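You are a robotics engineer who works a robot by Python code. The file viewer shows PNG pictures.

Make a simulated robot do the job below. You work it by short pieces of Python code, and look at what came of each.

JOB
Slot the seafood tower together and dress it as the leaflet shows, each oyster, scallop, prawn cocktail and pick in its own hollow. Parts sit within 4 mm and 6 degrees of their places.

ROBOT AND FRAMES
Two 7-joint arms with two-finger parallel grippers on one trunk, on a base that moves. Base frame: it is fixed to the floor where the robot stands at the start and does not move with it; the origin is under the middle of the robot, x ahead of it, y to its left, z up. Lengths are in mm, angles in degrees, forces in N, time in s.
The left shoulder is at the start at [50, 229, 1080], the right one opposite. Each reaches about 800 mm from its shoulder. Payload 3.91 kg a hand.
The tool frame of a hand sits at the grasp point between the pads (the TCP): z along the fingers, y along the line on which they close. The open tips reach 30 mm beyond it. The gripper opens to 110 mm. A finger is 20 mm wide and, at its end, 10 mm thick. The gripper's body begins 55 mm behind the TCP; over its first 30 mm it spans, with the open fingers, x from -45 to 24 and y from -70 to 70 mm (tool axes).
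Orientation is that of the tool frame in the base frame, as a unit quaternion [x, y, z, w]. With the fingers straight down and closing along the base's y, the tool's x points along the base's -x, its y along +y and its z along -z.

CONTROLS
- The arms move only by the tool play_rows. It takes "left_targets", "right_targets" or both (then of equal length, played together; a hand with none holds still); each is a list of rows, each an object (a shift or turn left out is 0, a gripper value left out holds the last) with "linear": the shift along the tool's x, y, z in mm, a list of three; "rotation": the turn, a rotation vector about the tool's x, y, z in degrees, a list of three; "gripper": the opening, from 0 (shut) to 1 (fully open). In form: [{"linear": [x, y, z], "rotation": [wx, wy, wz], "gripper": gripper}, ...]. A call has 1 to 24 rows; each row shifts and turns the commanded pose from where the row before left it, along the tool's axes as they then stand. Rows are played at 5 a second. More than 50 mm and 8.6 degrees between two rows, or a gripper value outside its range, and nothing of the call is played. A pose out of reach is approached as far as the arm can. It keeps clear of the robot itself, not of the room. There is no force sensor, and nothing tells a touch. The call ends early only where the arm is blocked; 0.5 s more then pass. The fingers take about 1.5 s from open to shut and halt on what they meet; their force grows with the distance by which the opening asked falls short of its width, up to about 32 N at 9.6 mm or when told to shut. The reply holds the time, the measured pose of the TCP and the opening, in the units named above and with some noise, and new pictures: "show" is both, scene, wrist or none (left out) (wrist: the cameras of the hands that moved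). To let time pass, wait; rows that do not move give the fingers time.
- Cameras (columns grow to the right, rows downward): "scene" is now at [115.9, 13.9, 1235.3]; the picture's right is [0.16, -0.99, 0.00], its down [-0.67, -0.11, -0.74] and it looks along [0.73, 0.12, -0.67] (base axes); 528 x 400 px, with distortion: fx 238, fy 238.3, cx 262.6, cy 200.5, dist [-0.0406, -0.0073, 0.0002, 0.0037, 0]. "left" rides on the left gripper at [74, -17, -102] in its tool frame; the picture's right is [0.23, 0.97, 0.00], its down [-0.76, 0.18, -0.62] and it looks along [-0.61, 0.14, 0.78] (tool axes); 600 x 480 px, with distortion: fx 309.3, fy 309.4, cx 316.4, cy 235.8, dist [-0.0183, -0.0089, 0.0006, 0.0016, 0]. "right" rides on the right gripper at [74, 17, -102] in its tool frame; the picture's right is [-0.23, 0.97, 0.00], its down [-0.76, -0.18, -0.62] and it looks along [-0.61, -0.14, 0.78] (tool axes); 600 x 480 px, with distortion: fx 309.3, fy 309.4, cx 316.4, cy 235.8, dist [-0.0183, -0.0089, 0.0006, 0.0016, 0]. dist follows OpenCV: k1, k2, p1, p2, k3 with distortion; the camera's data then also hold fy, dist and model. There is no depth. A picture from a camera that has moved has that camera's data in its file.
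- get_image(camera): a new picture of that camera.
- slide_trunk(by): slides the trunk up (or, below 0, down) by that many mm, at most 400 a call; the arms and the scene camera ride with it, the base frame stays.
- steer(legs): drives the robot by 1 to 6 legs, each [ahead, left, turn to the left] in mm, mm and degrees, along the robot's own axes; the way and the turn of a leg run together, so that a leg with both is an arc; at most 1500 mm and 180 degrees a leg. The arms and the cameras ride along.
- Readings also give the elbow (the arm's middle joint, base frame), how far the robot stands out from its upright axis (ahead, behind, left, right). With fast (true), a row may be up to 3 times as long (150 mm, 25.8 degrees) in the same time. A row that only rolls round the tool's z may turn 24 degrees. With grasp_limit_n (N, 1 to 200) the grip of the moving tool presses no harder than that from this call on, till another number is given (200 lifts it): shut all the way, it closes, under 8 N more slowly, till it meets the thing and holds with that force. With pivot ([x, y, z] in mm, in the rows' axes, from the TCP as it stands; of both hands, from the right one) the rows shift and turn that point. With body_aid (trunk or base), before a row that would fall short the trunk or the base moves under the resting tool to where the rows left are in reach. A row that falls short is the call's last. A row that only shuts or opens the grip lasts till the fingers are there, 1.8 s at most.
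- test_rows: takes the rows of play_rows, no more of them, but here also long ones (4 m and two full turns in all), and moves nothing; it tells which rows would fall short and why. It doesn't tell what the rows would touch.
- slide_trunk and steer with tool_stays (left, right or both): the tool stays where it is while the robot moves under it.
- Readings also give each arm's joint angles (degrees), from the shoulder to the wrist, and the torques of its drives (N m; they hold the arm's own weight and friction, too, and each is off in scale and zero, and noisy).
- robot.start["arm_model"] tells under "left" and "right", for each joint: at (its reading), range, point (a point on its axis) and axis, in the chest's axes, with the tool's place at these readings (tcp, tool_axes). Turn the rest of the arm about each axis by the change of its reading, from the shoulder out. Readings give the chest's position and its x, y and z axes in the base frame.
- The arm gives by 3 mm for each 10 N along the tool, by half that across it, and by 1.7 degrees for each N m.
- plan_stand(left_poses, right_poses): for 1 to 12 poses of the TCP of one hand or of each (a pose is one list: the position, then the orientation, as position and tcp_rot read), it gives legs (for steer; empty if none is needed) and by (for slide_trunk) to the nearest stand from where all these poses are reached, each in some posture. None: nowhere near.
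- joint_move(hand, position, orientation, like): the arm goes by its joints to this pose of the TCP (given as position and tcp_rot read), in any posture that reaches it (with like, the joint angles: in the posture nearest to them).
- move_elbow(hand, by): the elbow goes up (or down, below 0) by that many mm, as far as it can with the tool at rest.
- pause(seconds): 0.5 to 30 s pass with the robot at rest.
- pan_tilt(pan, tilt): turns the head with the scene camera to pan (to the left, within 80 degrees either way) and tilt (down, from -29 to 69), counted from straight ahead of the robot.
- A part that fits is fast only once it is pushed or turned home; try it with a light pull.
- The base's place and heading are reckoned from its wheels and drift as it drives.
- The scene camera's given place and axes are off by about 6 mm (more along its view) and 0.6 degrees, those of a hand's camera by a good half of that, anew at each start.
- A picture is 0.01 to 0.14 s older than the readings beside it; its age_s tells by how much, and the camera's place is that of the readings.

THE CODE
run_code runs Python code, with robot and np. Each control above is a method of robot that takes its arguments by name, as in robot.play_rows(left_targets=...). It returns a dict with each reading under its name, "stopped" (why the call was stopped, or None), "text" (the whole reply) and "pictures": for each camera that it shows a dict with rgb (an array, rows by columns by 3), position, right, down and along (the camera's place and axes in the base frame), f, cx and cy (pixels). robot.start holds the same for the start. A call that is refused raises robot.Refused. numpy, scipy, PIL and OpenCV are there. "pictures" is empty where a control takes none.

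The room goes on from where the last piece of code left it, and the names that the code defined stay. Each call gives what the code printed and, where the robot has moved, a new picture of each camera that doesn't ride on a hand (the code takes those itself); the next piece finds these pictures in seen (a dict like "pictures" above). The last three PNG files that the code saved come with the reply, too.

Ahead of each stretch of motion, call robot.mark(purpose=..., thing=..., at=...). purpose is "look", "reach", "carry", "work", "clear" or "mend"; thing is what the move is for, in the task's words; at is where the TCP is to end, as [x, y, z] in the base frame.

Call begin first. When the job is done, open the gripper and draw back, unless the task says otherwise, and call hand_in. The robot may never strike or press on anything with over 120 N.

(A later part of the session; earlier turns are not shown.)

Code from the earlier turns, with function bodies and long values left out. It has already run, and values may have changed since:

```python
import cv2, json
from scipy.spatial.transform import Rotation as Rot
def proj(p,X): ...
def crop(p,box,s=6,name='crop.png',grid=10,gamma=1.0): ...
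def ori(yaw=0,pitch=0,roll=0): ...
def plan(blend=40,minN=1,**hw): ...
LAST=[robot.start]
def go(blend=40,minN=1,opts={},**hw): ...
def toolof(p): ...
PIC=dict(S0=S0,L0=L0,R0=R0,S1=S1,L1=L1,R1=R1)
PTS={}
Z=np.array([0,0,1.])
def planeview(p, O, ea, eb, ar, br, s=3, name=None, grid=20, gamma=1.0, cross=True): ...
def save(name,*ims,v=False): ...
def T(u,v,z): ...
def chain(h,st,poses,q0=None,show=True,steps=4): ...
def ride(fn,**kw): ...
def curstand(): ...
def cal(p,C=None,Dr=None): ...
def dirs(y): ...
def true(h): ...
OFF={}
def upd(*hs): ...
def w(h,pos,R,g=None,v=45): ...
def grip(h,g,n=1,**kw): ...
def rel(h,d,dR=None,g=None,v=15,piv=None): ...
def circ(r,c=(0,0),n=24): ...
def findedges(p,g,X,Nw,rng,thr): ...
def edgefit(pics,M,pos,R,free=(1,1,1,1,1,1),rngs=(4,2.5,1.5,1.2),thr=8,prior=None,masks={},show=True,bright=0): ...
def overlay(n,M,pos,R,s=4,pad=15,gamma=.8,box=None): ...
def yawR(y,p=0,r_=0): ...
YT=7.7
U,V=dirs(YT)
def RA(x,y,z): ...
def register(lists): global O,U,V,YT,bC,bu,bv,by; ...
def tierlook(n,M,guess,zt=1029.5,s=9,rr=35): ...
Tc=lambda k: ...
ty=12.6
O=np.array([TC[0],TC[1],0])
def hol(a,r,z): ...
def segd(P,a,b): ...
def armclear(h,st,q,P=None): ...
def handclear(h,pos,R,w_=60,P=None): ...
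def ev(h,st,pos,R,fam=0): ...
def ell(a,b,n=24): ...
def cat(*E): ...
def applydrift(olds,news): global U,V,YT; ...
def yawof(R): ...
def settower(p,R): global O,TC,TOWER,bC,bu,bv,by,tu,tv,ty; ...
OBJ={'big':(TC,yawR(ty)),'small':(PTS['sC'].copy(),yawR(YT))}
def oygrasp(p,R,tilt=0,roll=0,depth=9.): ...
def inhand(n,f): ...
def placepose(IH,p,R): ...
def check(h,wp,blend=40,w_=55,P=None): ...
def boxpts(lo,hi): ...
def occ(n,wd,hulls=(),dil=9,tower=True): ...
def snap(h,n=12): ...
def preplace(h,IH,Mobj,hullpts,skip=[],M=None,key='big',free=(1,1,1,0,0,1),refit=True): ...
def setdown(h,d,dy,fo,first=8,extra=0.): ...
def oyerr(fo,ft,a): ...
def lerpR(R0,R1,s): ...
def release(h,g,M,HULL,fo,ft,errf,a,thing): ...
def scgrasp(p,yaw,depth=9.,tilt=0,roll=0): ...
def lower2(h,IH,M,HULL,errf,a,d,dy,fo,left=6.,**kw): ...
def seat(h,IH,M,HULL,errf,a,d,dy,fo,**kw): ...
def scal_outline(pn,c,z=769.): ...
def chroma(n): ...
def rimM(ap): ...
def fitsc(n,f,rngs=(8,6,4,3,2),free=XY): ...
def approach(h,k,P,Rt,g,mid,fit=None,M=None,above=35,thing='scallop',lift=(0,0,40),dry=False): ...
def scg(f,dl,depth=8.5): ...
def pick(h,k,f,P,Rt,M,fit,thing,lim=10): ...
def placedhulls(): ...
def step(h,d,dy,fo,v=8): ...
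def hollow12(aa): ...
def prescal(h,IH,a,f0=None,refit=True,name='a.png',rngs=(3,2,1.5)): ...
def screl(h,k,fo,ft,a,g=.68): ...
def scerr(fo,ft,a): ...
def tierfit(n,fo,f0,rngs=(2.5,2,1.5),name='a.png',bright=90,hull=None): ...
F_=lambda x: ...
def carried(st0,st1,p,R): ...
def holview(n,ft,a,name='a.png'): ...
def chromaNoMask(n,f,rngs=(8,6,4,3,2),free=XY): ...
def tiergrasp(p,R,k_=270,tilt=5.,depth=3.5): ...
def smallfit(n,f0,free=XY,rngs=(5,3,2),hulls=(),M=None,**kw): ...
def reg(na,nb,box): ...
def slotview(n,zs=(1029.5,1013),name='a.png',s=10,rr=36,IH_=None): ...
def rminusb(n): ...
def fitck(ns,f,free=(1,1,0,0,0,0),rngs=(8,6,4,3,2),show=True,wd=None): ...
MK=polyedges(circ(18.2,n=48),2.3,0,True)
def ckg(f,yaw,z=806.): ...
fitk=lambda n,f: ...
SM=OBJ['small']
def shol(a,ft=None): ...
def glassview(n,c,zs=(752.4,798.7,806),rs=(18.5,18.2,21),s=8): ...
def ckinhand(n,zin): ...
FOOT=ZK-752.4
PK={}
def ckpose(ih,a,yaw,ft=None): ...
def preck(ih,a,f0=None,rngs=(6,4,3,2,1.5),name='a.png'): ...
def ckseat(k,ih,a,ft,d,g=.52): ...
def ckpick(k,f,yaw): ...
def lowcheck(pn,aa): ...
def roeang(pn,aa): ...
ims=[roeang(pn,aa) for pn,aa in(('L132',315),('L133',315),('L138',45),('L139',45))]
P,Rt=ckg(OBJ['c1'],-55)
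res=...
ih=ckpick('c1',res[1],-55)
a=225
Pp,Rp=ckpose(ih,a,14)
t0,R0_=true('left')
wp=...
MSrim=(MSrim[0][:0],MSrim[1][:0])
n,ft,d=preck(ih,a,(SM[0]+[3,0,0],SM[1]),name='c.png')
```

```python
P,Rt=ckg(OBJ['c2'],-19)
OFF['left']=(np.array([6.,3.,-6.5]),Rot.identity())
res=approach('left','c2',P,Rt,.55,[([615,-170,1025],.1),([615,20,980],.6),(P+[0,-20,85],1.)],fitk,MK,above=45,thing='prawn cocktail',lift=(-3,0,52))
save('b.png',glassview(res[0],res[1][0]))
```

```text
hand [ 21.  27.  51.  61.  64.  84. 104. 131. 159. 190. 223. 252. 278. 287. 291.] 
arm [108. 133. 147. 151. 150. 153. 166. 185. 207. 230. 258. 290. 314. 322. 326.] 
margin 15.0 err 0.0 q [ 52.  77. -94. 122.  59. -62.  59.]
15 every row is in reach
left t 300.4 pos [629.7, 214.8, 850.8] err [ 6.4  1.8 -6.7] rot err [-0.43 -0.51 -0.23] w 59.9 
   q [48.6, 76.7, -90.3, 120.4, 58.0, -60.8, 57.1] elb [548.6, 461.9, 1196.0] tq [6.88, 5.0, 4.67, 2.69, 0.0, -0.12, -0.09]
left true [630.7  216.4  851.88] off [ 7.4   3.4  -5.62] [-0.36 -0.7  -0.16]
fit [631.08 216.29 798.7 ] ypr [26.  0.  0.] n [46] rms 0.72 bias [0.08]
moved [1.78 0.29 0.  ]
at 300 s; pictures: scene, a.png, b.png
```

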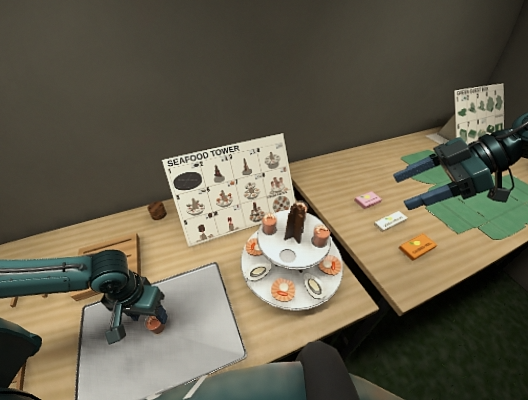

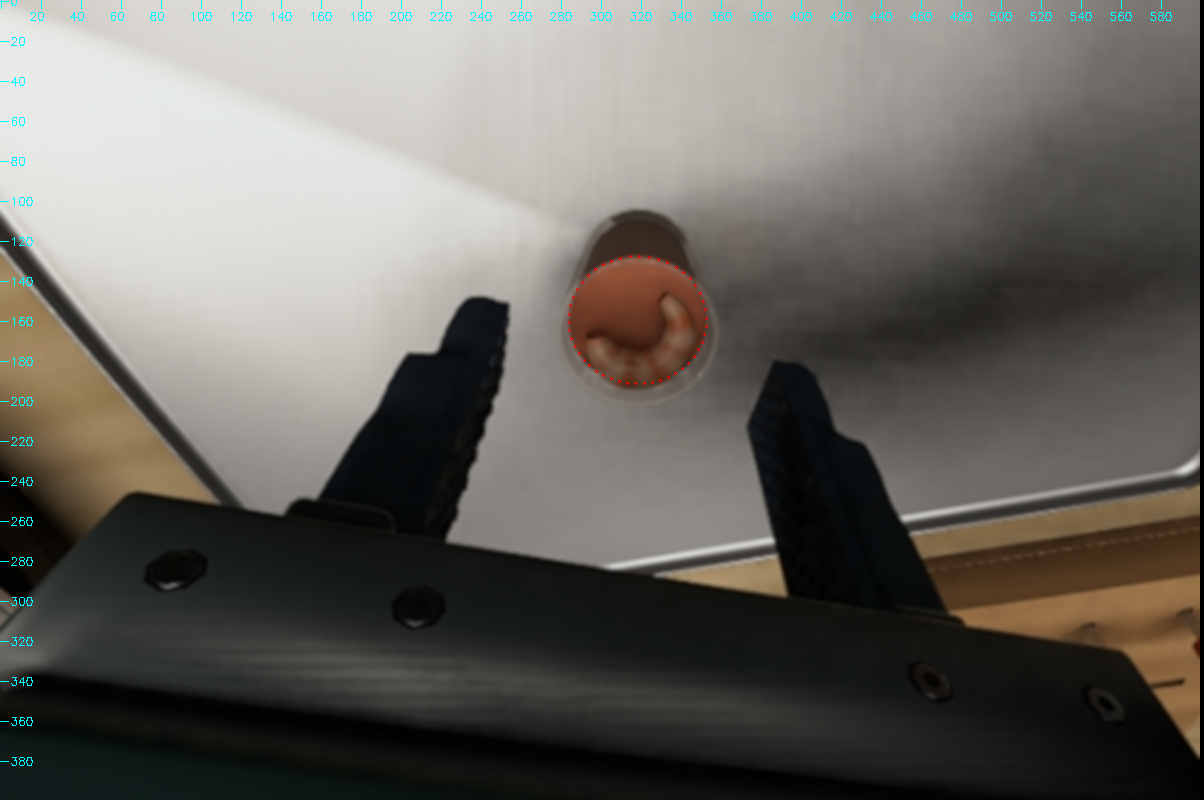

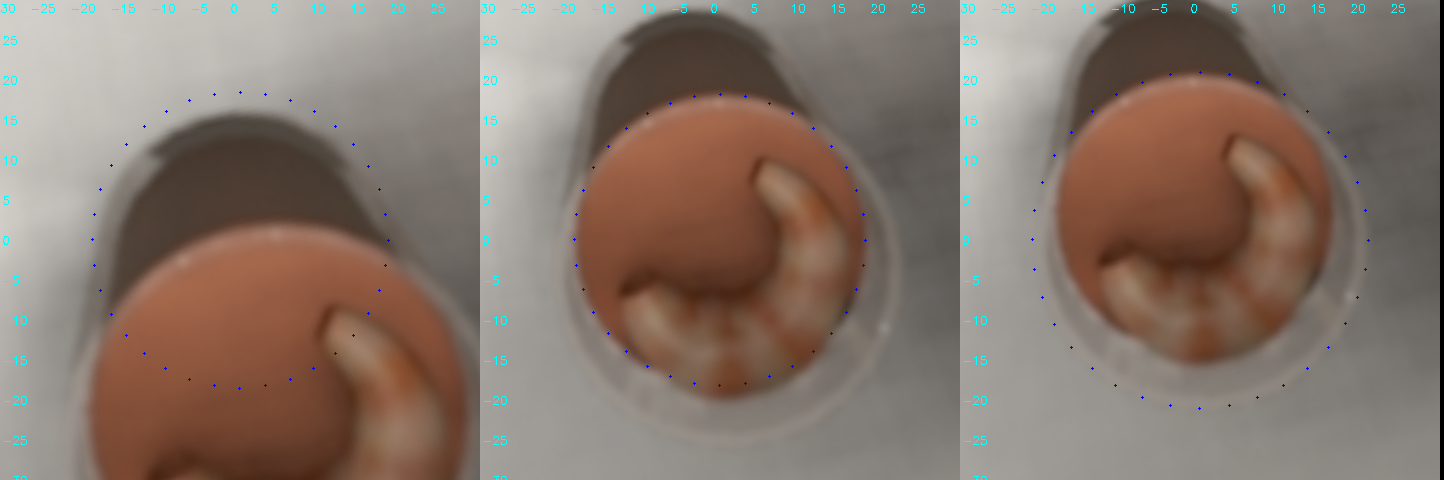

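```python
OFF['left']=(np.array([7.2,2.8,-6.]),OFF['left'][1])
ih=ckpick('c2',res[1],-19);t,R=true('left');ih[0]=(res[1][0]-t)@R.apply([1,0,0])*.7;print(ih)
a=135;Pp,Rp=ckpose(ih,a,-30);print(Pp)
t0,R0_=true('left');OFF['left']=(np.array([6.5,3.,-6.]),Rot.from_rotvec([-.2,-.4,0],degrees=True))
wp=[rel('left',[0,-5,70],v=35),w('left',[628,30,990],lerpR(R0_,Rp,.6),None,40),w('left',Pp+[-12,35,42],Rp,None,28),w('left',Pp+Z*22,Rp,v=15)]
if 39<LAST[0]['left_gripper_width']<44 and check('left',wp,w_=42,blend=50):
    robot.mark(purpose='carry',thing='prawn cocktail',at=Pp.tolist())
    go(blend=50,left=wp);upd('left');n,ft,d=preck(ih,a,(SM[0]+[1,0,0],yawR(12.1)))
```

```text
left t 301.9 pos [630.1, 215.6, 805.4] err [ 6.22  2.11 -6.6 ] rot err [ 0.05 -0.3   0.31] w 59.9 
   q [44.7, 71.4, -91.8, 113.0, 55.1, -57.0, 58.0] elb [557.1, 446.5, 1169.6] tq [7.01, 5.31, 4.43, 2.67, -0.06, -0.06, -0.08]
left true [630.43 216.62 805.64] off [ 6.55  3.13 -6.36] [ 0.06 -0.47  0.23]
aim [631.08 216.29 806.  ]
left t 303.5 pos [630.1, 215.5, 805.4] err [ 6.22  2.01 -6.6 ] rot err [ 0.05 -0.3   0.31] w 41.2 
   q [44.7, 71.4, -91.8, 113.0, 55.1, -57.0, 58.0] elb [557.1, 446.5, 1169.6] tq [6.69, 4.74, 4.33, 2.35, 0.04, -0.04, -0.14]
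sauce edge [20.65 22.95 22.65] x -3.98
[-0.52  0.    7.38]
[ 652.23 -138.12  972.98]
hand [287. 286. 272. 246. 223. 203. 176. 151. 133. 115.  97.  82.  72.  62.  52.  44.  40.] 
arm [315. 320. 307. 282. 257. 236. 218. 199. 185. 173. 161. 153. 146. 138. 129. 122. 118.] 
margin 17.0 err 0.0 q [ 76.  16. -84.  89.  77. -92.  66.]
17 every row is in reach
left t 307.5 pos [652.3, -138.6, 993.3] err [ 6.57  2.52 -7.68] rot err [-0.06 -0.32  0.2 ] w 41.2 
   q [74.9, 16.2, -82.9, 88.9, 75.5, -92.5, 65.7] elb [661.0, 162.1, 1177.0] tq [14.94, -1.39, 6.86, 1.61, -0.05, -0.02, -0.11]
left true [ 652.85 -137.77  994.38] off [ 7.11  3.35 -6.59] [-0.12 -0.49  0.16]
sauce edge [20.85 23.15 22.75] x -4.15
fit [ 710.02 -172.68  922.81] ypr [12.1  0.   0. ] n [23] rms 0.14 bias [0.45]
to go [  0.98   1.29 -21.4 ] tilt [ 0.  0. -1.]
at 307 s; pictures: scene, b.png, a.png
```

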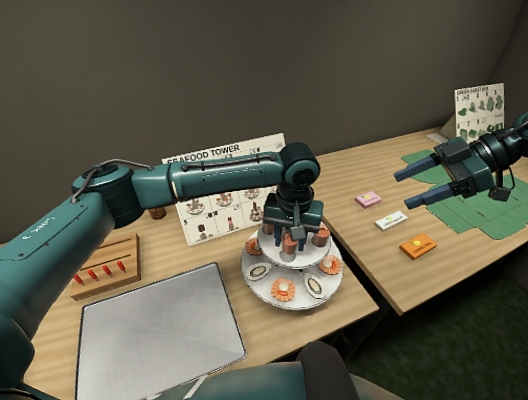

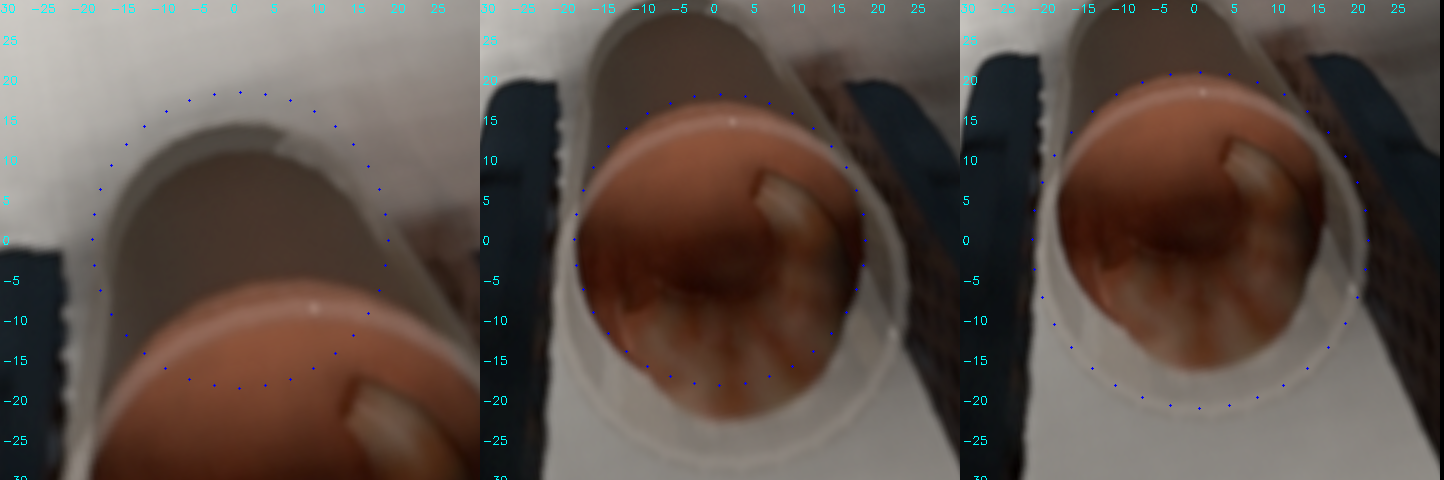

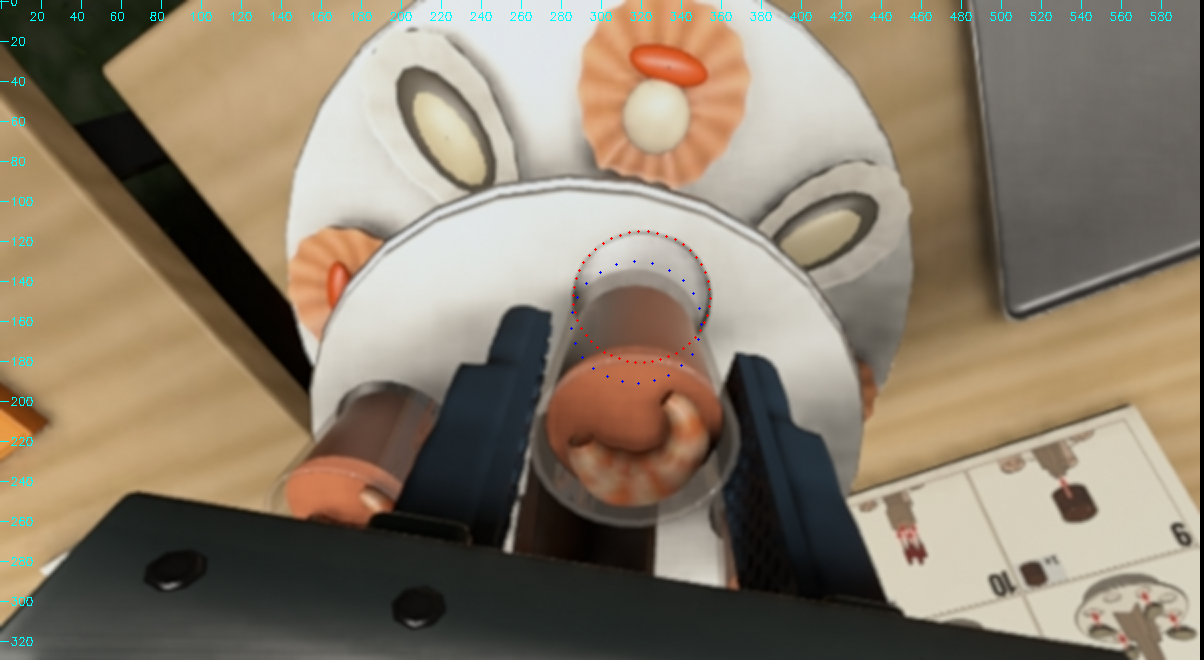

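```python
t,R=true('left');d=d+R.apply([.8,0,0])-Z*1.3;ih=np.array([-1.3,0,ih[2]-1.3])
o=ckseat('c2',ih,a,ft,d)
```

```text
left t 308.2 pos [651.1, -138.3, 978.1] err [ 5.08  1.13 -7.18] rot err [-0.06 -0.32  0.2 ] w 41.2 
   q [73.4, 16.3, -83.7, 88.4, 74.1, -91.1, 65.3] elb [658.2, 162.5, 1165.9] tq [15.14, -1.67, 6.7, 1.44, -0.01, 0.02, -0.15]
sauce edge [20.15 22.35 21.75] x -3.32
fit [ 710.8  -173.59  922.82] ypr [12.5  0.   0. ] n [22] rms 0.14 bias [0.34]
to go [ 0.06  0.5  -6.73] tilt [ 0.  0. -1.]
left t 308.9 pos [652.0, -136.8, 970.5] err [ 5.92  2.13 -7.54] rot err [-0.06 -0.32  0.2 ] w 41.2 
   q [72.9, 16.3, -84.0, 88.1, 73.6, -90.6, 65.1] elb [655.4, 163.7, 1165.7] tq [15.11, -1.73, 6.73, 1.35, -0.07, 0.02, -0.15]
left true [ 652.52 -137.    973.68] off [ 6.45  1.93 -4.37] [-0.12 -0.49  0.13]
sauce edge [20.15 22.25 21.75] x -3.28
fit [ 709.74 -173.28  922.82] ypr [12.5  0.   0. ] n [21] rms 0.16 bias [0.49]
to go [ 0.09 -0.09 -1.98] tilt [ 0.  0. -1.]
at 309 s; pictures: scene, a.png
```

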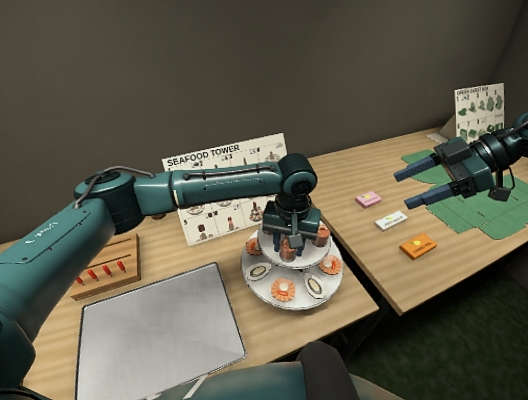

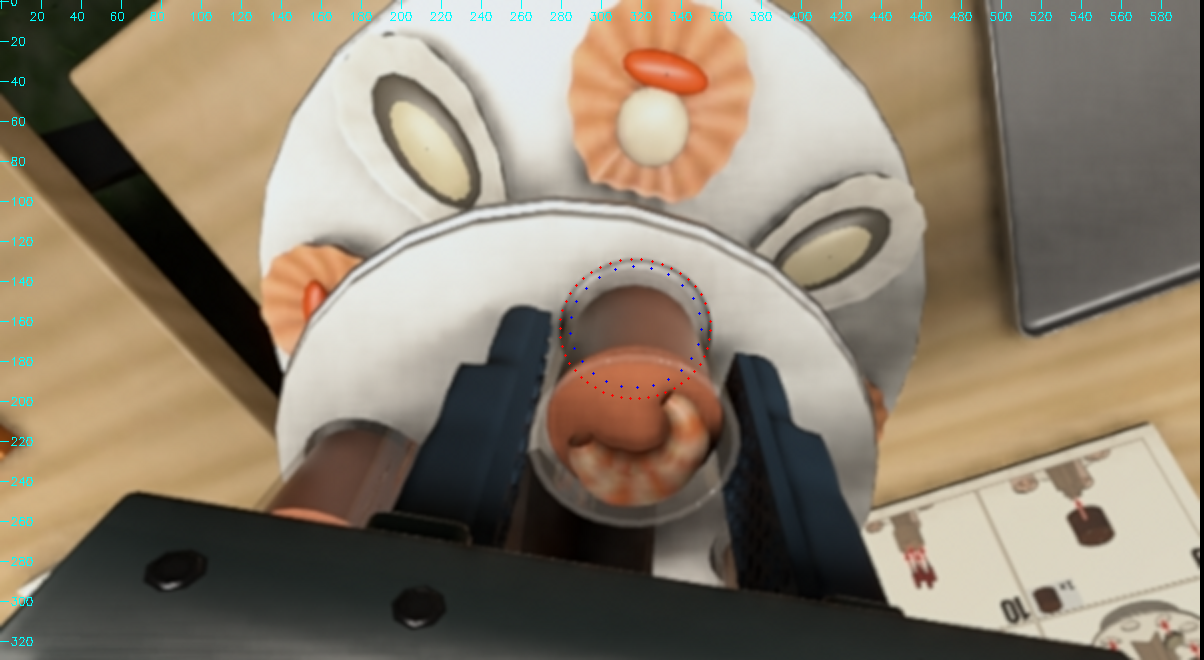

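```python
robot.mark(purpose='clear',thing='prawn cocktail',at=true('left')[0].tolist());grip('left',.52);PK['c2']=135
n=snap('left');save('b.png',glassview(n,shol(a,o[1]),zs=(922.8,922.8-4.5+FOOT,922.8-4.5+53.6),rs=(19.9,18.2,21)))
print({k:PTS[k].round(1) for k in PTS if k[:2] in('pt','ph','ca')})
Xc=T(1090,90,797.6);sc=[]
for pn in PIC:
    p=cal(pn);uv=proj(p,Xc+np.c_[circ(30,n=8),np.zeros(8)]);H,W_=p['rgb'].shape[:2]
    if uv[:,0].min()<0 or uv[:,0].max()>W_ or uv[:,1].min()<0 or uv[:,1].max()>H: continue
    if pn[0]!='S' and not occ(pn,70,dil=3,tower=False)(uv).all(): continue
    sc.append((round(cv2.contourArea(uv.astype(np.float32))),pn))
sc.sort(reverse=True);print(sc[:14])
save('a.png',np.vstack([np.hstack([planeview(cal(pn),Xc,-V,U,(-50,50),(-70,45),s=4,grid=10,gamma=.6) for s_,pn in sc[i:i+4]]) for i in(0,4)]))
```

```text
left t 309.5 pos [652.1, -136.9, 970.5] err [ 6.02  2.03 -7.54] rot err [-0.06 -0.32  0.2 ] w 57.3 
   q [72.9, 16.3, -84.0, 88.1, 73.6, -90.6, 65.1] elb [657.0, 162.1, 1166.0] tq [14.74, -1.62, 6.46, 1.4, 0.02, -0.04, -0.15]
{'ph1': array([794.8, 437.1, 782.2]), 'ph2': array([800.3, 397.6, 782.1]), 'ph3': array([805.4, 357.7, 782.3]), 'ph4': array([810.4, 318.3, 782.7]), 'pt1': array([794.1, 434.5, 832. ]), 'pt2': array([799.3, 394.8, 831.9]), 'pt3': array([804.3, 355.2, 832.1]), 'pt4': array([809.5, 315.3, 831.9])}
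[(629, 'L56'), (338, 'L20'), (222, 'R1'), (170, 'R15'), (170, 'R14'), (170, 'R13'), (170, 'R12'), (127, 'S113'), (124, 'S92'), (124, 'S89'), (124, 'S103'), (120, 'S55'), (119, 'S128'), (119, 'S125')]
at 310 s; pictures: scene, b.png, a.png
```

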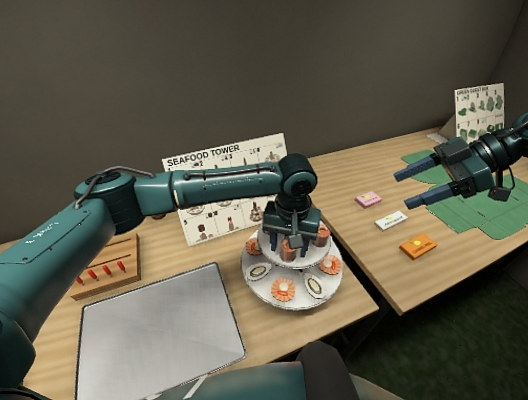

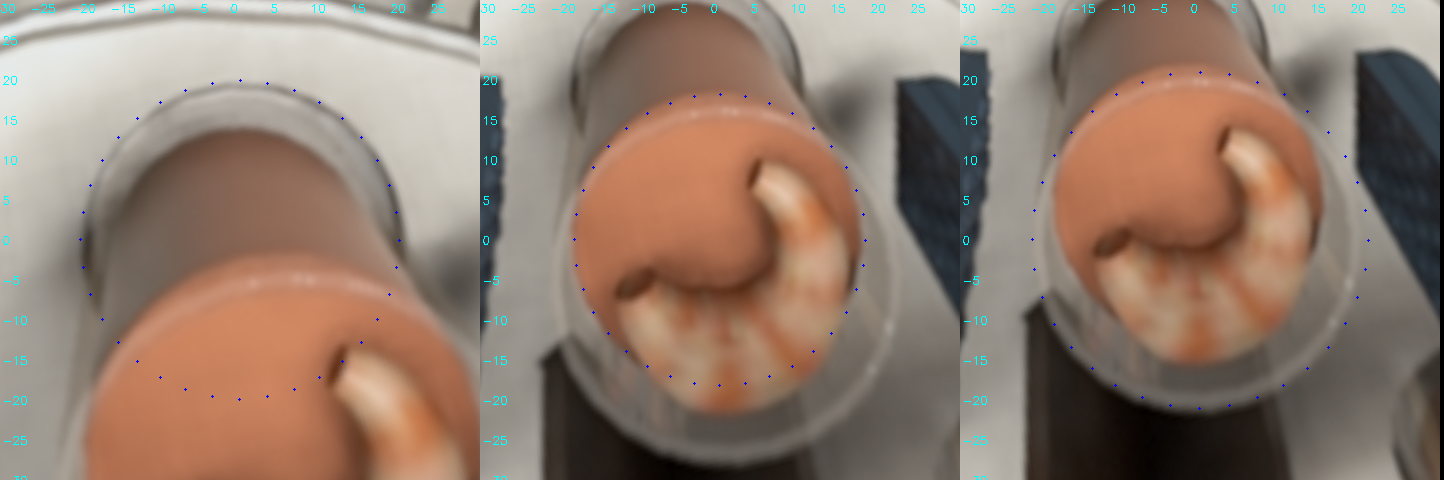

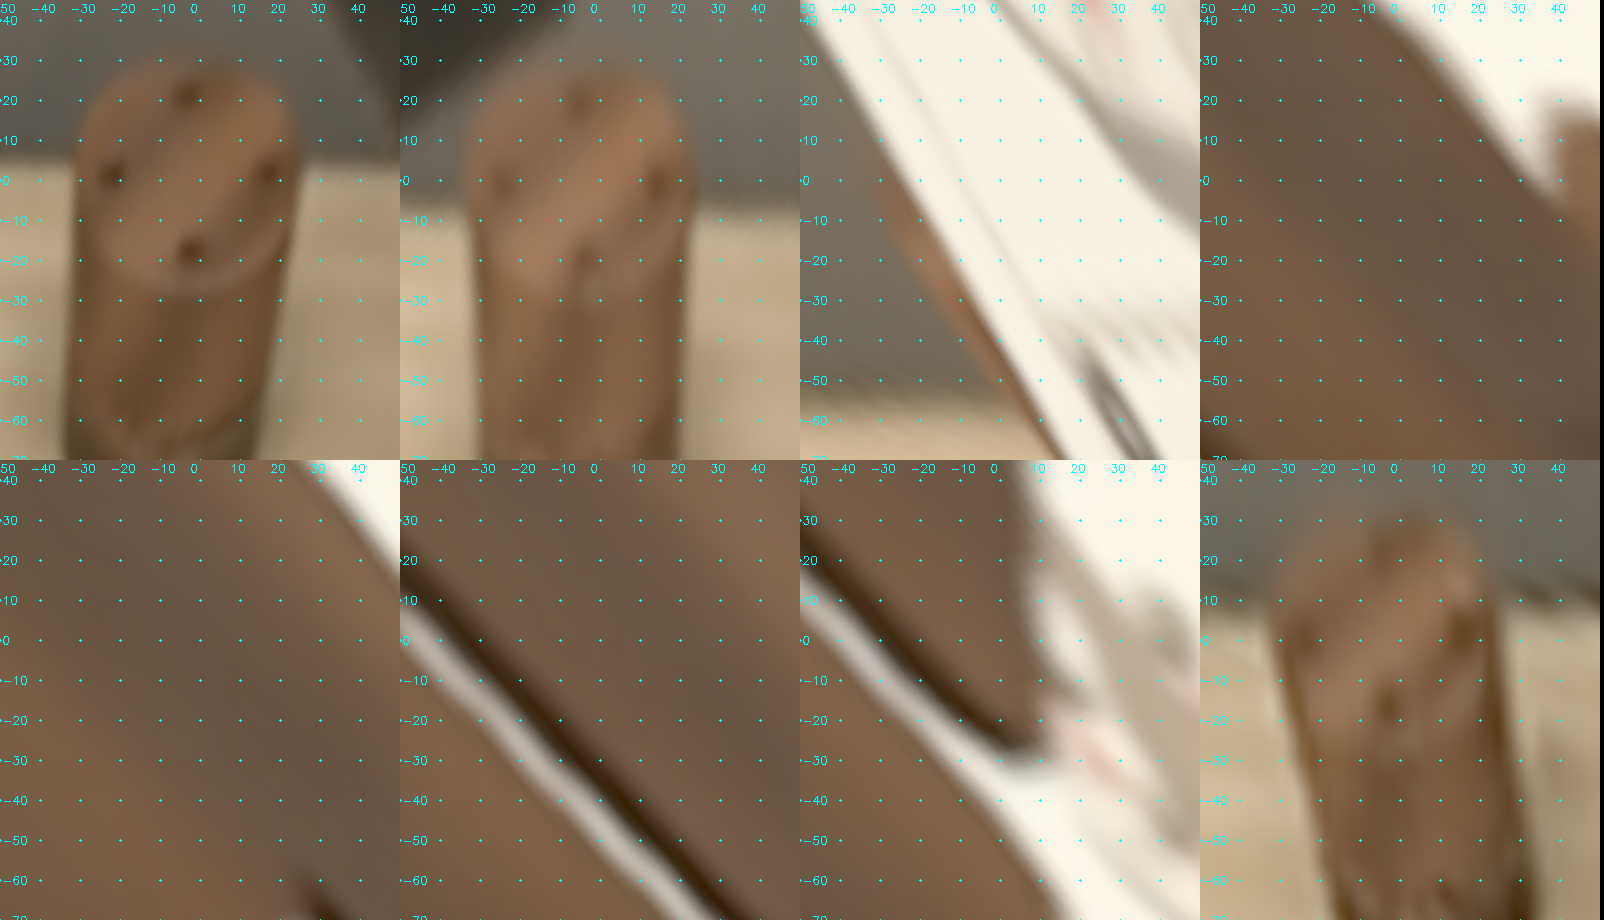

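```python
CAP=(T(1091.5,93,797.6),yawR(YT+1));print(CAP[0],YT)
LEAF=np.array([T(u,v,z) for v in range(-410,13,6) for u,z in zip(np.linspace(895,1045,40),np.linspace(750,1016,40))]+[T(u,v,z) for v in (0,12) for u,z in zip(np.linspace(1045,1150,30),np.linspace(1016,750,30))])
def capg(c,yaw,pitch,roll):
    Rt=ori(yaw,pitch,roll);return np.array([c[0],c[1],c[2]-17.])-Rt.apply([0,0,7]),Rt
st=curstand();t0,R0_=true('left')
for roll in(180,0):
  for pitch,zt in((45,1100),(55,1130)):
    for yaw in(-5,):
        P,Rt=capg(CAP[0],yaw,pitch,roll);ihc=(Rt.inv().apply(CAP[0]-P),Rt.inv()*CAP[1])
        print('roll',roll,'pitch',pitch,P.round(),'leaf',round(handclear('left',P,Rt,72,LEAF)))
        o=chain('left',(st[0],st[1],st[2],zt),[('up',t0+Z*(52-1250+zt),R0_),('mid',np.array([760,180,900]),ori(-80,20,0) if roll else ori(-15,20)),('mid2',np.array([900,230,860]),ori(yaw,pitch-10,110) if roll else ori(yaw,pitch)),('cap',P,Rt)],steps=6)
        for rot in(-45,45):
            Pp,Rp=placepose(ihc,O+Z*1060.2,yawR(ty+rot))
            chain('left',(st[0],st[1],st[2],1250),[('lift',P+[-40,0,200],Rt),('mid',np.array([780,20,1100]),lerpR(Rt,Rp,.6)),('tower%d'%rot,Pp,Rp)],q0=o[-1][0],steps=6)
```

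```text
[1069.13  238.72  797.6 ] 7.71693844011419
roll 180 pitch 45 [1064.  239.  786.] leaf 45
up         err   0.0 margin   30 q [ 89.  17. -95.  90.  89. -85.  67.] elbow(chest) [352. 300.  -5.]
mid        err   0.0 margin   34 q [ 76.  81. -78. 110.  97. -71. -29.] elbow(chest) [117. 532. -13.]
mid2       err   0.0 margin   47 q [ 64.  73. -73.  97.  55. -58. -58.] elbow(chest) [151. 520. -43.]
cap        err   0.0 margin   14 q [  69.   43.  -86.   35.   74.  -28. -158.] elbow(chest) [275. 425. -85.]
lift       err   0.0 margin   35 q [  75.   57.  -91.   63.   59.  -36. -137.] elbow(chest) [228. 479. -48.]
mid        err   0.0 margin   21 q [  83.   60.  -85.  123.   46.  -69. -115.] elbow(chest) [223. 486. -20.]
tower-45   err   0.0 margin   35 q [  81.   27.  -92.  109.   38.  -67. -109.] elbow(chest) [331. 353. -45.]
lift       err   0.0 margin   35 q [  75.   57.  -91.   63.   59.  -36. -137.] elbow(chest) [228. 479. -48.]
mid        err   0.0 margin   14 q [ 103.   34. -108.  108.   59. -101.  -58.] elbow(chest) [313. 386.  53.]
tower45    err   0.0 margin    9 q [  95.  -13. -113.   58.   77. -106.  -43.] elbow(chest) [347. 139.  17.]
roll 180 pitch 55 [1063.  239.  785.] leaf 43
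up         err   0.0 margin   30 q [ 89.  17. -95.  90.  89. -85.  67.] elbow(chest) [352. 300.  -5.]
mid        err   0.0 margin   35 q [ 71.  80. -79. 109.  95. -67. -30.] elbow(chest) [119. 531. -19.]
mid2       err   0.0 margin   44 q [ 55.  74. -73. 100.  36. -48. -44.] elbow(chest) [139. 521. -55.]
cap        err   0.0 margin   33 q [  67.   42.  -99.   35.   50.  -11. -123.] elbow(chest) [272. 423. -98.]
lift       err   0.0 margin   56 q [  70.   60.  -89.   68.   36.  -29. -116.] elbow(chest) [213. 487. -59.]
mid        err   0.0 margin   17 q [  75.   62.  -82.  127.   31.  -66. -109.] elbow(chest) [210. 492. -40.]
tower-45   err   0.0 margin   32 q [  74.   29.  -90.  112.   22.  -66. -105.] elbow(chest) [319. 363. -79.]
lift       err   0.0 margin   56 q [  70.   60.  -89.   68.   36.  -29. -116.] elbow(chest) [213. 487. -59.]
mid        err   0.0 margin    8 q [ 101.   31. -110.  110.   50. -107.  -55.] elbow(chest) [322. 373.  44.]
tower45    err   0.0 margin    3 q [  92.  -18. -115.   53.   70. -112.  -44.] elbow(chest) [339. 115.  -0.]
roll 0 pitch 45 [1064.  239.  786.] leaf 45
up         err   0.0 margin   30 q [ 89.  17. -95.  90.  89. -85.  67.] elbow(chest) [352. 300.  -5.]
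mid        err   0.0 margin   23 q [ 81.  79. -84. 121.  71. -76.  53.] elbow(chest) [127. 530. -11.]
mid2       err   0.0 margin   42 q [ 59.  76. -73. 102.  40. -51.  63.] elbow(chest) [135. 524. -44.]
cap        err   0.0 margin   33 q [ 62.  42. -64.  35.  60. -33.  17.] elbow(chest) [ 270.  421. -106.]
lift       err   0.0 margin   61 q [ 58.  55. -60.  63.  49. -44.  34.] elbow(chest) [219. 472. -95.]
mid        err   0.0 margin   21 q [ 65.  57. -64. 123.  43. -76.  58.] elbow(chest) [221. 479. -71.]
tower-45   err   0.0 margin   35 q [ 69.  26. -78. 109.  34. -74.  61.] elbow(chest) [ 318.  348. -101.]
lift       err   0.0 margin   61 q [ 58.  55. -60.  63.  49. -44.  34.] elbow(chest) [219. 472. -95.]
mid        err   0.0 margin    9 q [  95.   35.  -99.  108.   53. -106.  118.] elbow(chest) [314. 392.  21.]
tower45    err   0.0 margin    8 q [  94.  -13. -111.   58.   75. -107.  137.] elbow(chest) [348. 141.  12.]
roll 0 pitch 55 [1063.  239.  785.] leaf 43
up         err   0.0 margin   30 q [ 89.  17. -95.  90.  89. -85.  67.] elbow(chest) [352. 300.  -5.]
mid        err   0.0 margin   23 q [ 75.  79. -84. 121.  67. -72.  55.] elbow(chest) [129. 529. -19.]
mid2       err   0.0 margin   41 q [ 49.  75. -71. 103.  16. -45.  81.] elbow(chest) [129. 523. -61.]
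cap        err   0.0 margin   33 q [ 58.  42. -72.  35.  47. -17.  37.] elbow(chest) [ 260.  421. -124.]
lift       err   0.0 margin   66 q [ 53.  57. -60.  68.  34. -35.  49.] elbow(chest) [ 201.  480. -102.]
mid        err   0.0 margin   17 q [ 55.  58. -59. 127.  29. -71.  61.] elbow(chest) [203. 483. -93.]
tower-45   err   0.0 margin   32 q [ 57.  27. -71. 112.  17. -72.  59.] elbow(chest) [ 293.  352. -150.]
lift       err   0.0 margin   66 q [ 53.  57. -60.  68.  34. -35.  49.] elbow(chest) [ 201.  480. -102.]
mid        err  16.0 margin    1 q [  86.   34.  -93.  110.   37. -114.  115.] elbow(chest) [318. 384. -20.]
tower45    err   0.0 margin    2 q [  90.  -18. -113.   53.   67. -113.  135.] elbow(chest) [340. 118.  -6.]
at 310 s; pictures: none, as the robot has not moved
```

```python
P,Rt=capg(CAP[0],-3,45,0);hd=dirs(-3)[0]
OFF['left']=(np.array([6.,3.,-6.5]),Rot.identity())
t0,R0_=true('left');Ptop=P-hd*28+Z*(48+150)
wp=[rel('left',[-3,3,52],v=30),w('left',[660,-10,1030],lerpR(R0_,Rt,.15),.66),w('left',[820,205,1005],lerpR(R0_,Rt,.6)),w('left',Ptop,Rt)]
print([round(handclear('left',p,R,72,LEAF)) for p,R,g in plan(40,left=wp)[0]['left'][1]],[round(handclear('left',Ptop-Z*s_,Rt,72,LEAF)) for s_ in(0,50,100,150)])
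robot.mark(purpose='reach',thing='cap',at=P.tolist())
if check('left',wp,w_=72):
    go(left=wp);nC0=snap('left');nRc=snap('right');nSc=snap('scene')
    save('a.png',PIC[nC0]['rgb'],PIC[nRc]['rgb'][::-1,::-1].copy())
    save('b.png',planeview(cal(nC0),CAP[0],-V,U,(-50,50),(-50,45),s=8,grid=10,gamma=.6))
```

```text
[310, 325, 323, 316, 303, 279, 251, 225, 204, 188, 167, 132, 92, 55, 31, 30, 31] [33, 32, 40, 45]
hand [ 34.  53.  65.  82. 105. 129. 159. 195. 229. 266. 303. 330. 347. 358. 370. 382. 389.] 
arm [112. 139. 161. 182. 206. 228. 249. 270. 292. 315. 336. 345. 350. 358. 368. 378. 383.] 
margin 19.0 err 0.0 q [ 70.  55. -80.  61.  55. -40.  42.]
17 every row is in reach
left t 313.4 pos [1032.8, 237.9, 984.7] err [ 2.58  0.45 -5.35] rot err [-0.07 -0.18 -0.13] w 73.2 
   q [68.6, 55.2, -78.8, 59.9, 54.4, -39.6, 41.0] elb [627.2, 365.9, 1183.2] tq [14.14, 3.32, 5.85, 0.6, -0.41, 0.44, -0.07]
at 313 s; pictures: scene, a.png, b.png
```

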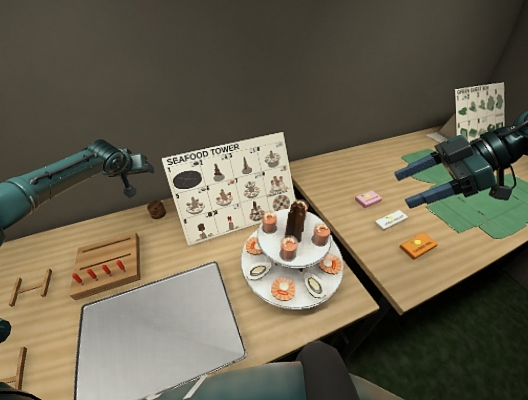

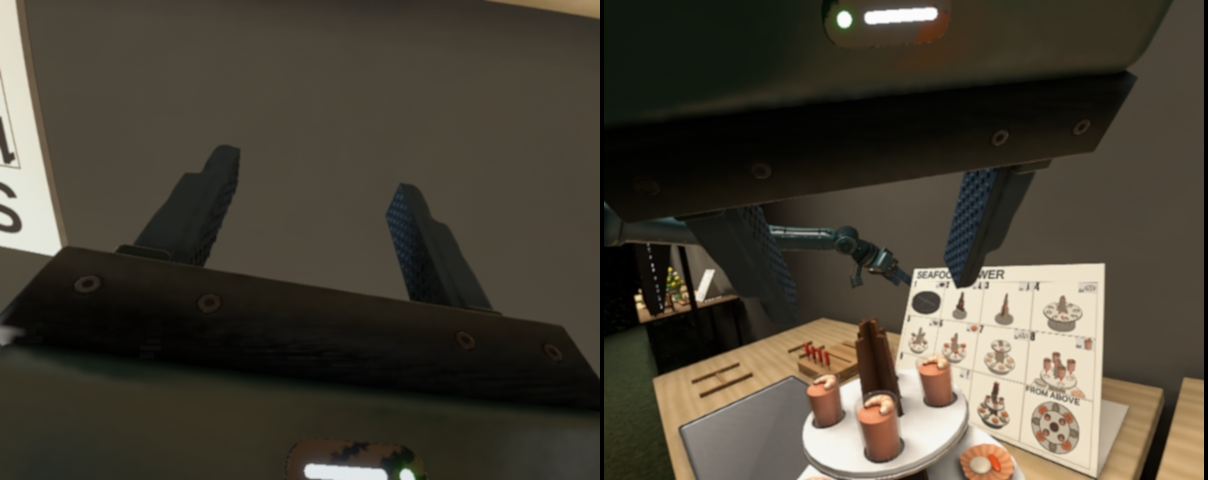

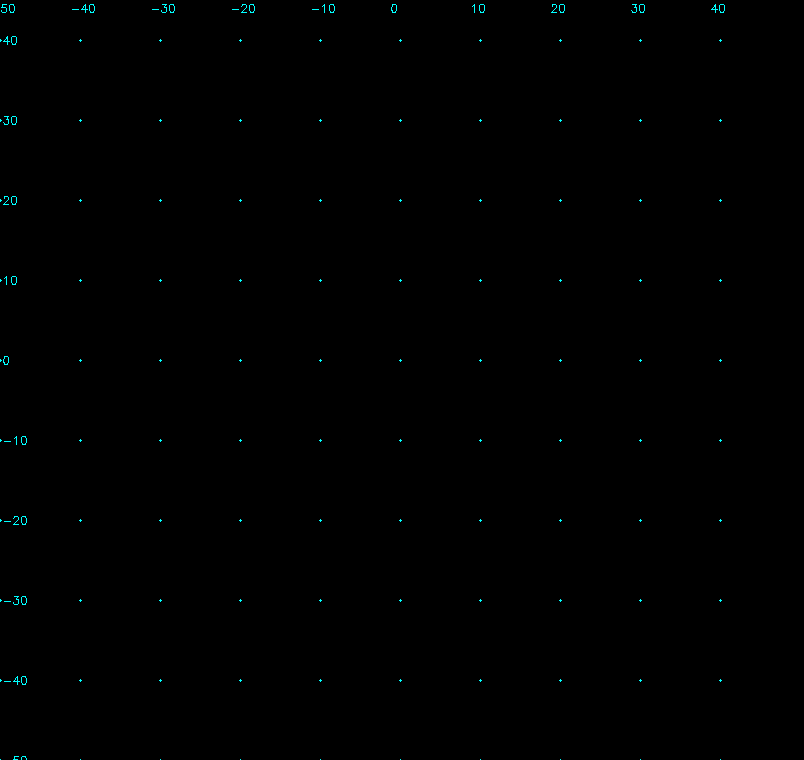

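```python
ride(robot.slide_trunk,by=-150);upd('left')
nC1=snap('left');nSc=snap('scene')
save('a.png',cv2.resize(PIC[nC1]['rgb'][::-1,::-1][150:],None,fx=2,fy=2,interpolation=cv2.INTER_CUBIC))
save('b.png',planeview(cal(nC1),CAP[0],-V,U,(-45,45),(-45,45),s=9,grid=10,gamma=.6),planeview(cal(nC1),CAP[0]*[1,1,0]+Z*750.4,-V,U,(-45,45),(-45,45),s=9,grid=10,gamma=.6))
```

```text
left t 315.8 pos [1032.1, 238.6, 834.4] err [ 2.58  0.45 -5.35] rot err [-0.01 -0.28  0.02] w 73.2 
   q [68.8, 55.1, -79.5, 59.6, 54.5, -39.1, 41.3] elb [631.3, 368.0, 1036.1] tq [13.77, 2.39, 5.67, 0.16, -0.33, 0.58, -0.12]
right t 315.8 pos [616.5, -376.4, 972.3] err [11.54  6.35  3.21] rot err [ 0.36 -0.57  0.74] w 75.0 
   q [95.2, 55.1, -99.1, 81.6, -38.3, 67.4, 104.3] elb [256.0, -498.1, 1117.4] tq [11.75, 0.65, 8.21, 0.48, 0.68, -0.19, 0.09]
[223.7, 29.4, -23.9] [226.5, 29.4, 1101.7] [-323.0, 180.0]
left true [1033.13  239.72  837.17] off [ 3.61  1.57 -2.58] [-0.04 -0.34  0.01]
at 316 s; pictures: scene, a.png, b.png
```

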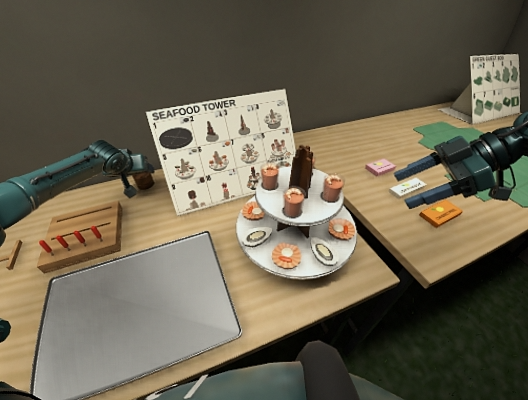

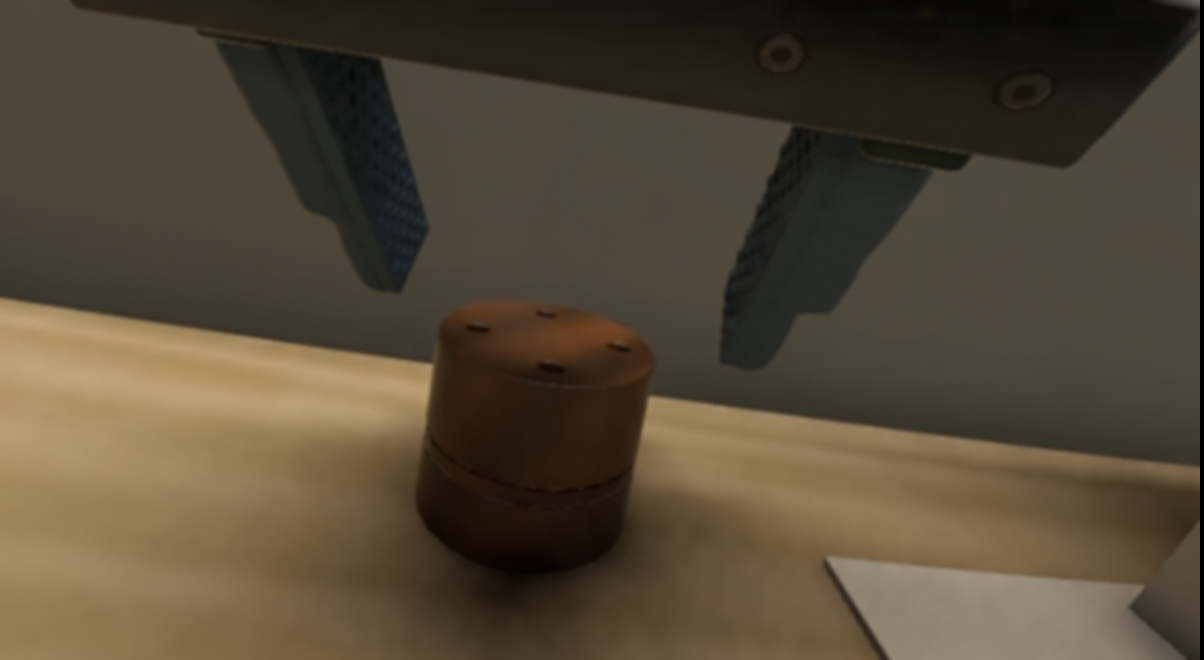

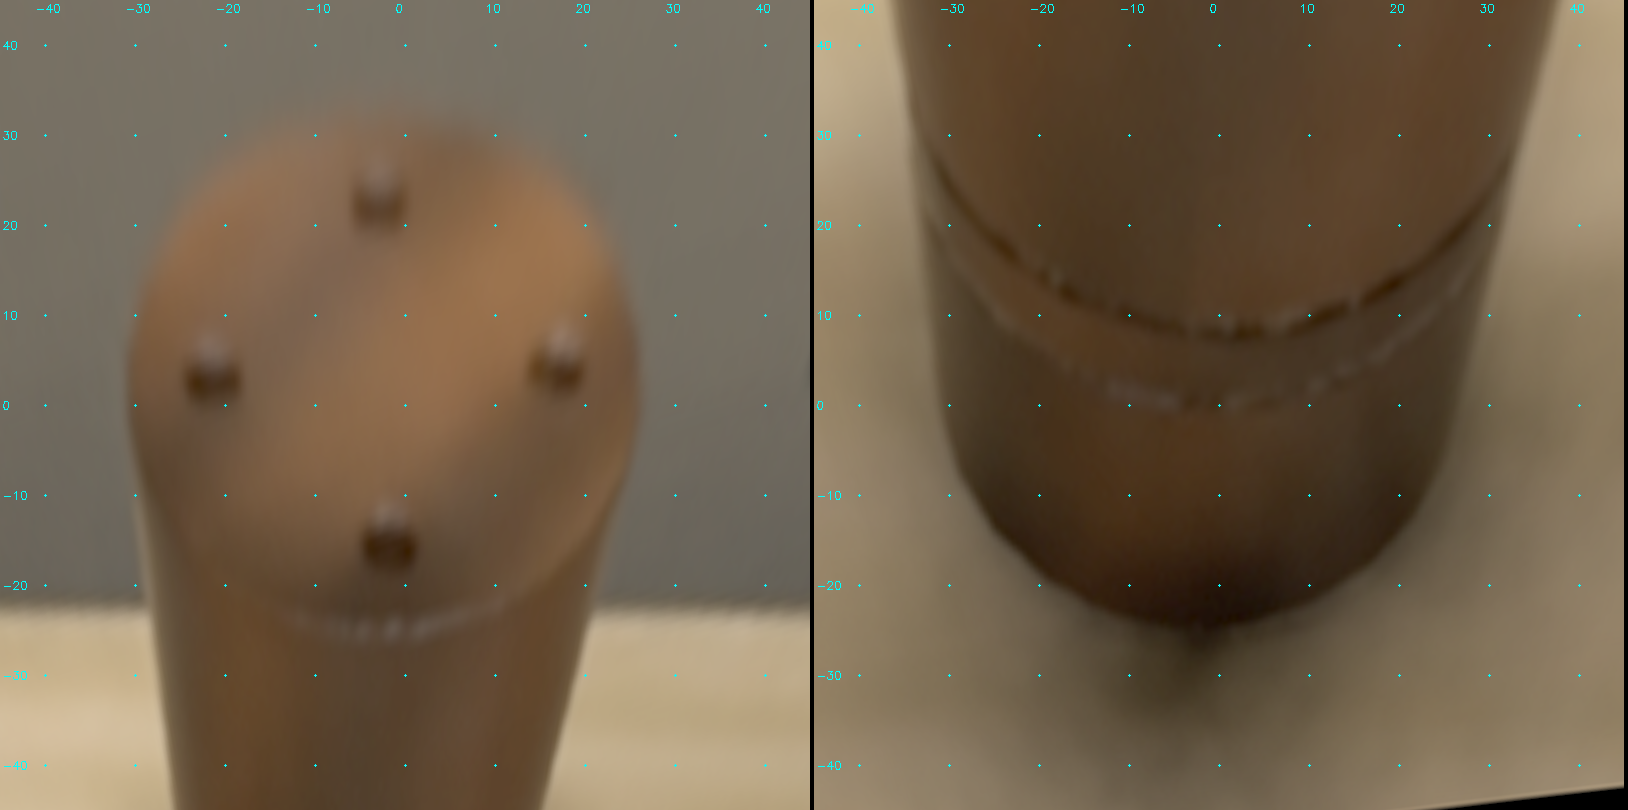

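```python
CAP=(CAP[0]+U*4.0+V*2.35,yawR(YT+1.65))
t,R=toolof(PIC[nC1]);P,Rt=capg(CAP[0],-3,45,0);d=P-t;print(P,d)
wp=[rel('left',d-hd*14+Z*14,(Rt*R.inv()).as_rotvec(degrees=True),v=14),rel('left',d+Z*1,(Rt*R.inv()).as_rotvec(degrees=True),v=8)]
robot.mark(purpose='reach',thing='cap',at=P.tolist())
if check('left',wp,blend=10,w_=72):
    go(blend=10,left=wp);upd('left');nC2=snap('left')
def capview(n,c,R_,s=2,name=None,box=(150,60,480,330)):
    p=cal(n);im=crop(p,box,s,None,20,.55)
    for X,col in((np.c_[circ(28.4,n=48),np.zeros(48)],(255,0,0)),(np.c_[circ(28.4,n=48),np.full(48,-47.2)],(0,255,0)),(np.c_[circ(19.1,n=4),np.zeros(4)],(0,255,255))):
        for q in proj(p,c+R_.apply(X)): cv2.circle(im,(int((q[0]-box[0]+.5)*s),int((q[1]-box[1]+.5)*s)),1,col,-1)
    return im[::-1,::-1].copy()
save('a.png',capview(nC2,*CAP,s=4))
```

```text
[1067.83  241.85  785.55] [ 34.7    2.13 -51.62]
hand [375. 379. 382. 386. 389. 391. 392.] 
arm [359. 361. 364. 367. 369. 371. 370.] 
margin 33.0 err 0.0 q [ 67.  42. -77.  35.  66. -31.  24.]
7 every row is in reach
left t 317.5 pos [1068.1, 240.7, 784.0] err [ 3.87  0.42 -5.13] rot err [-0.06 -0.63  0.03] w 73.2 
   q [66.1, 41.2, -76.9, 32.6, 66.4, -29.9, 22.4] elb [650.3, 300.8, 1006.1] tq [16.47, 3.16, 3.61, 0.79, -0.26, 0.64, -0.09]
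left true [1068.1   240.05  786.29] off [ 3.88 -0.23 -2.84] [-0.01 -0.6  -0.03]
at 318 s; pictures: scene, a.png
```

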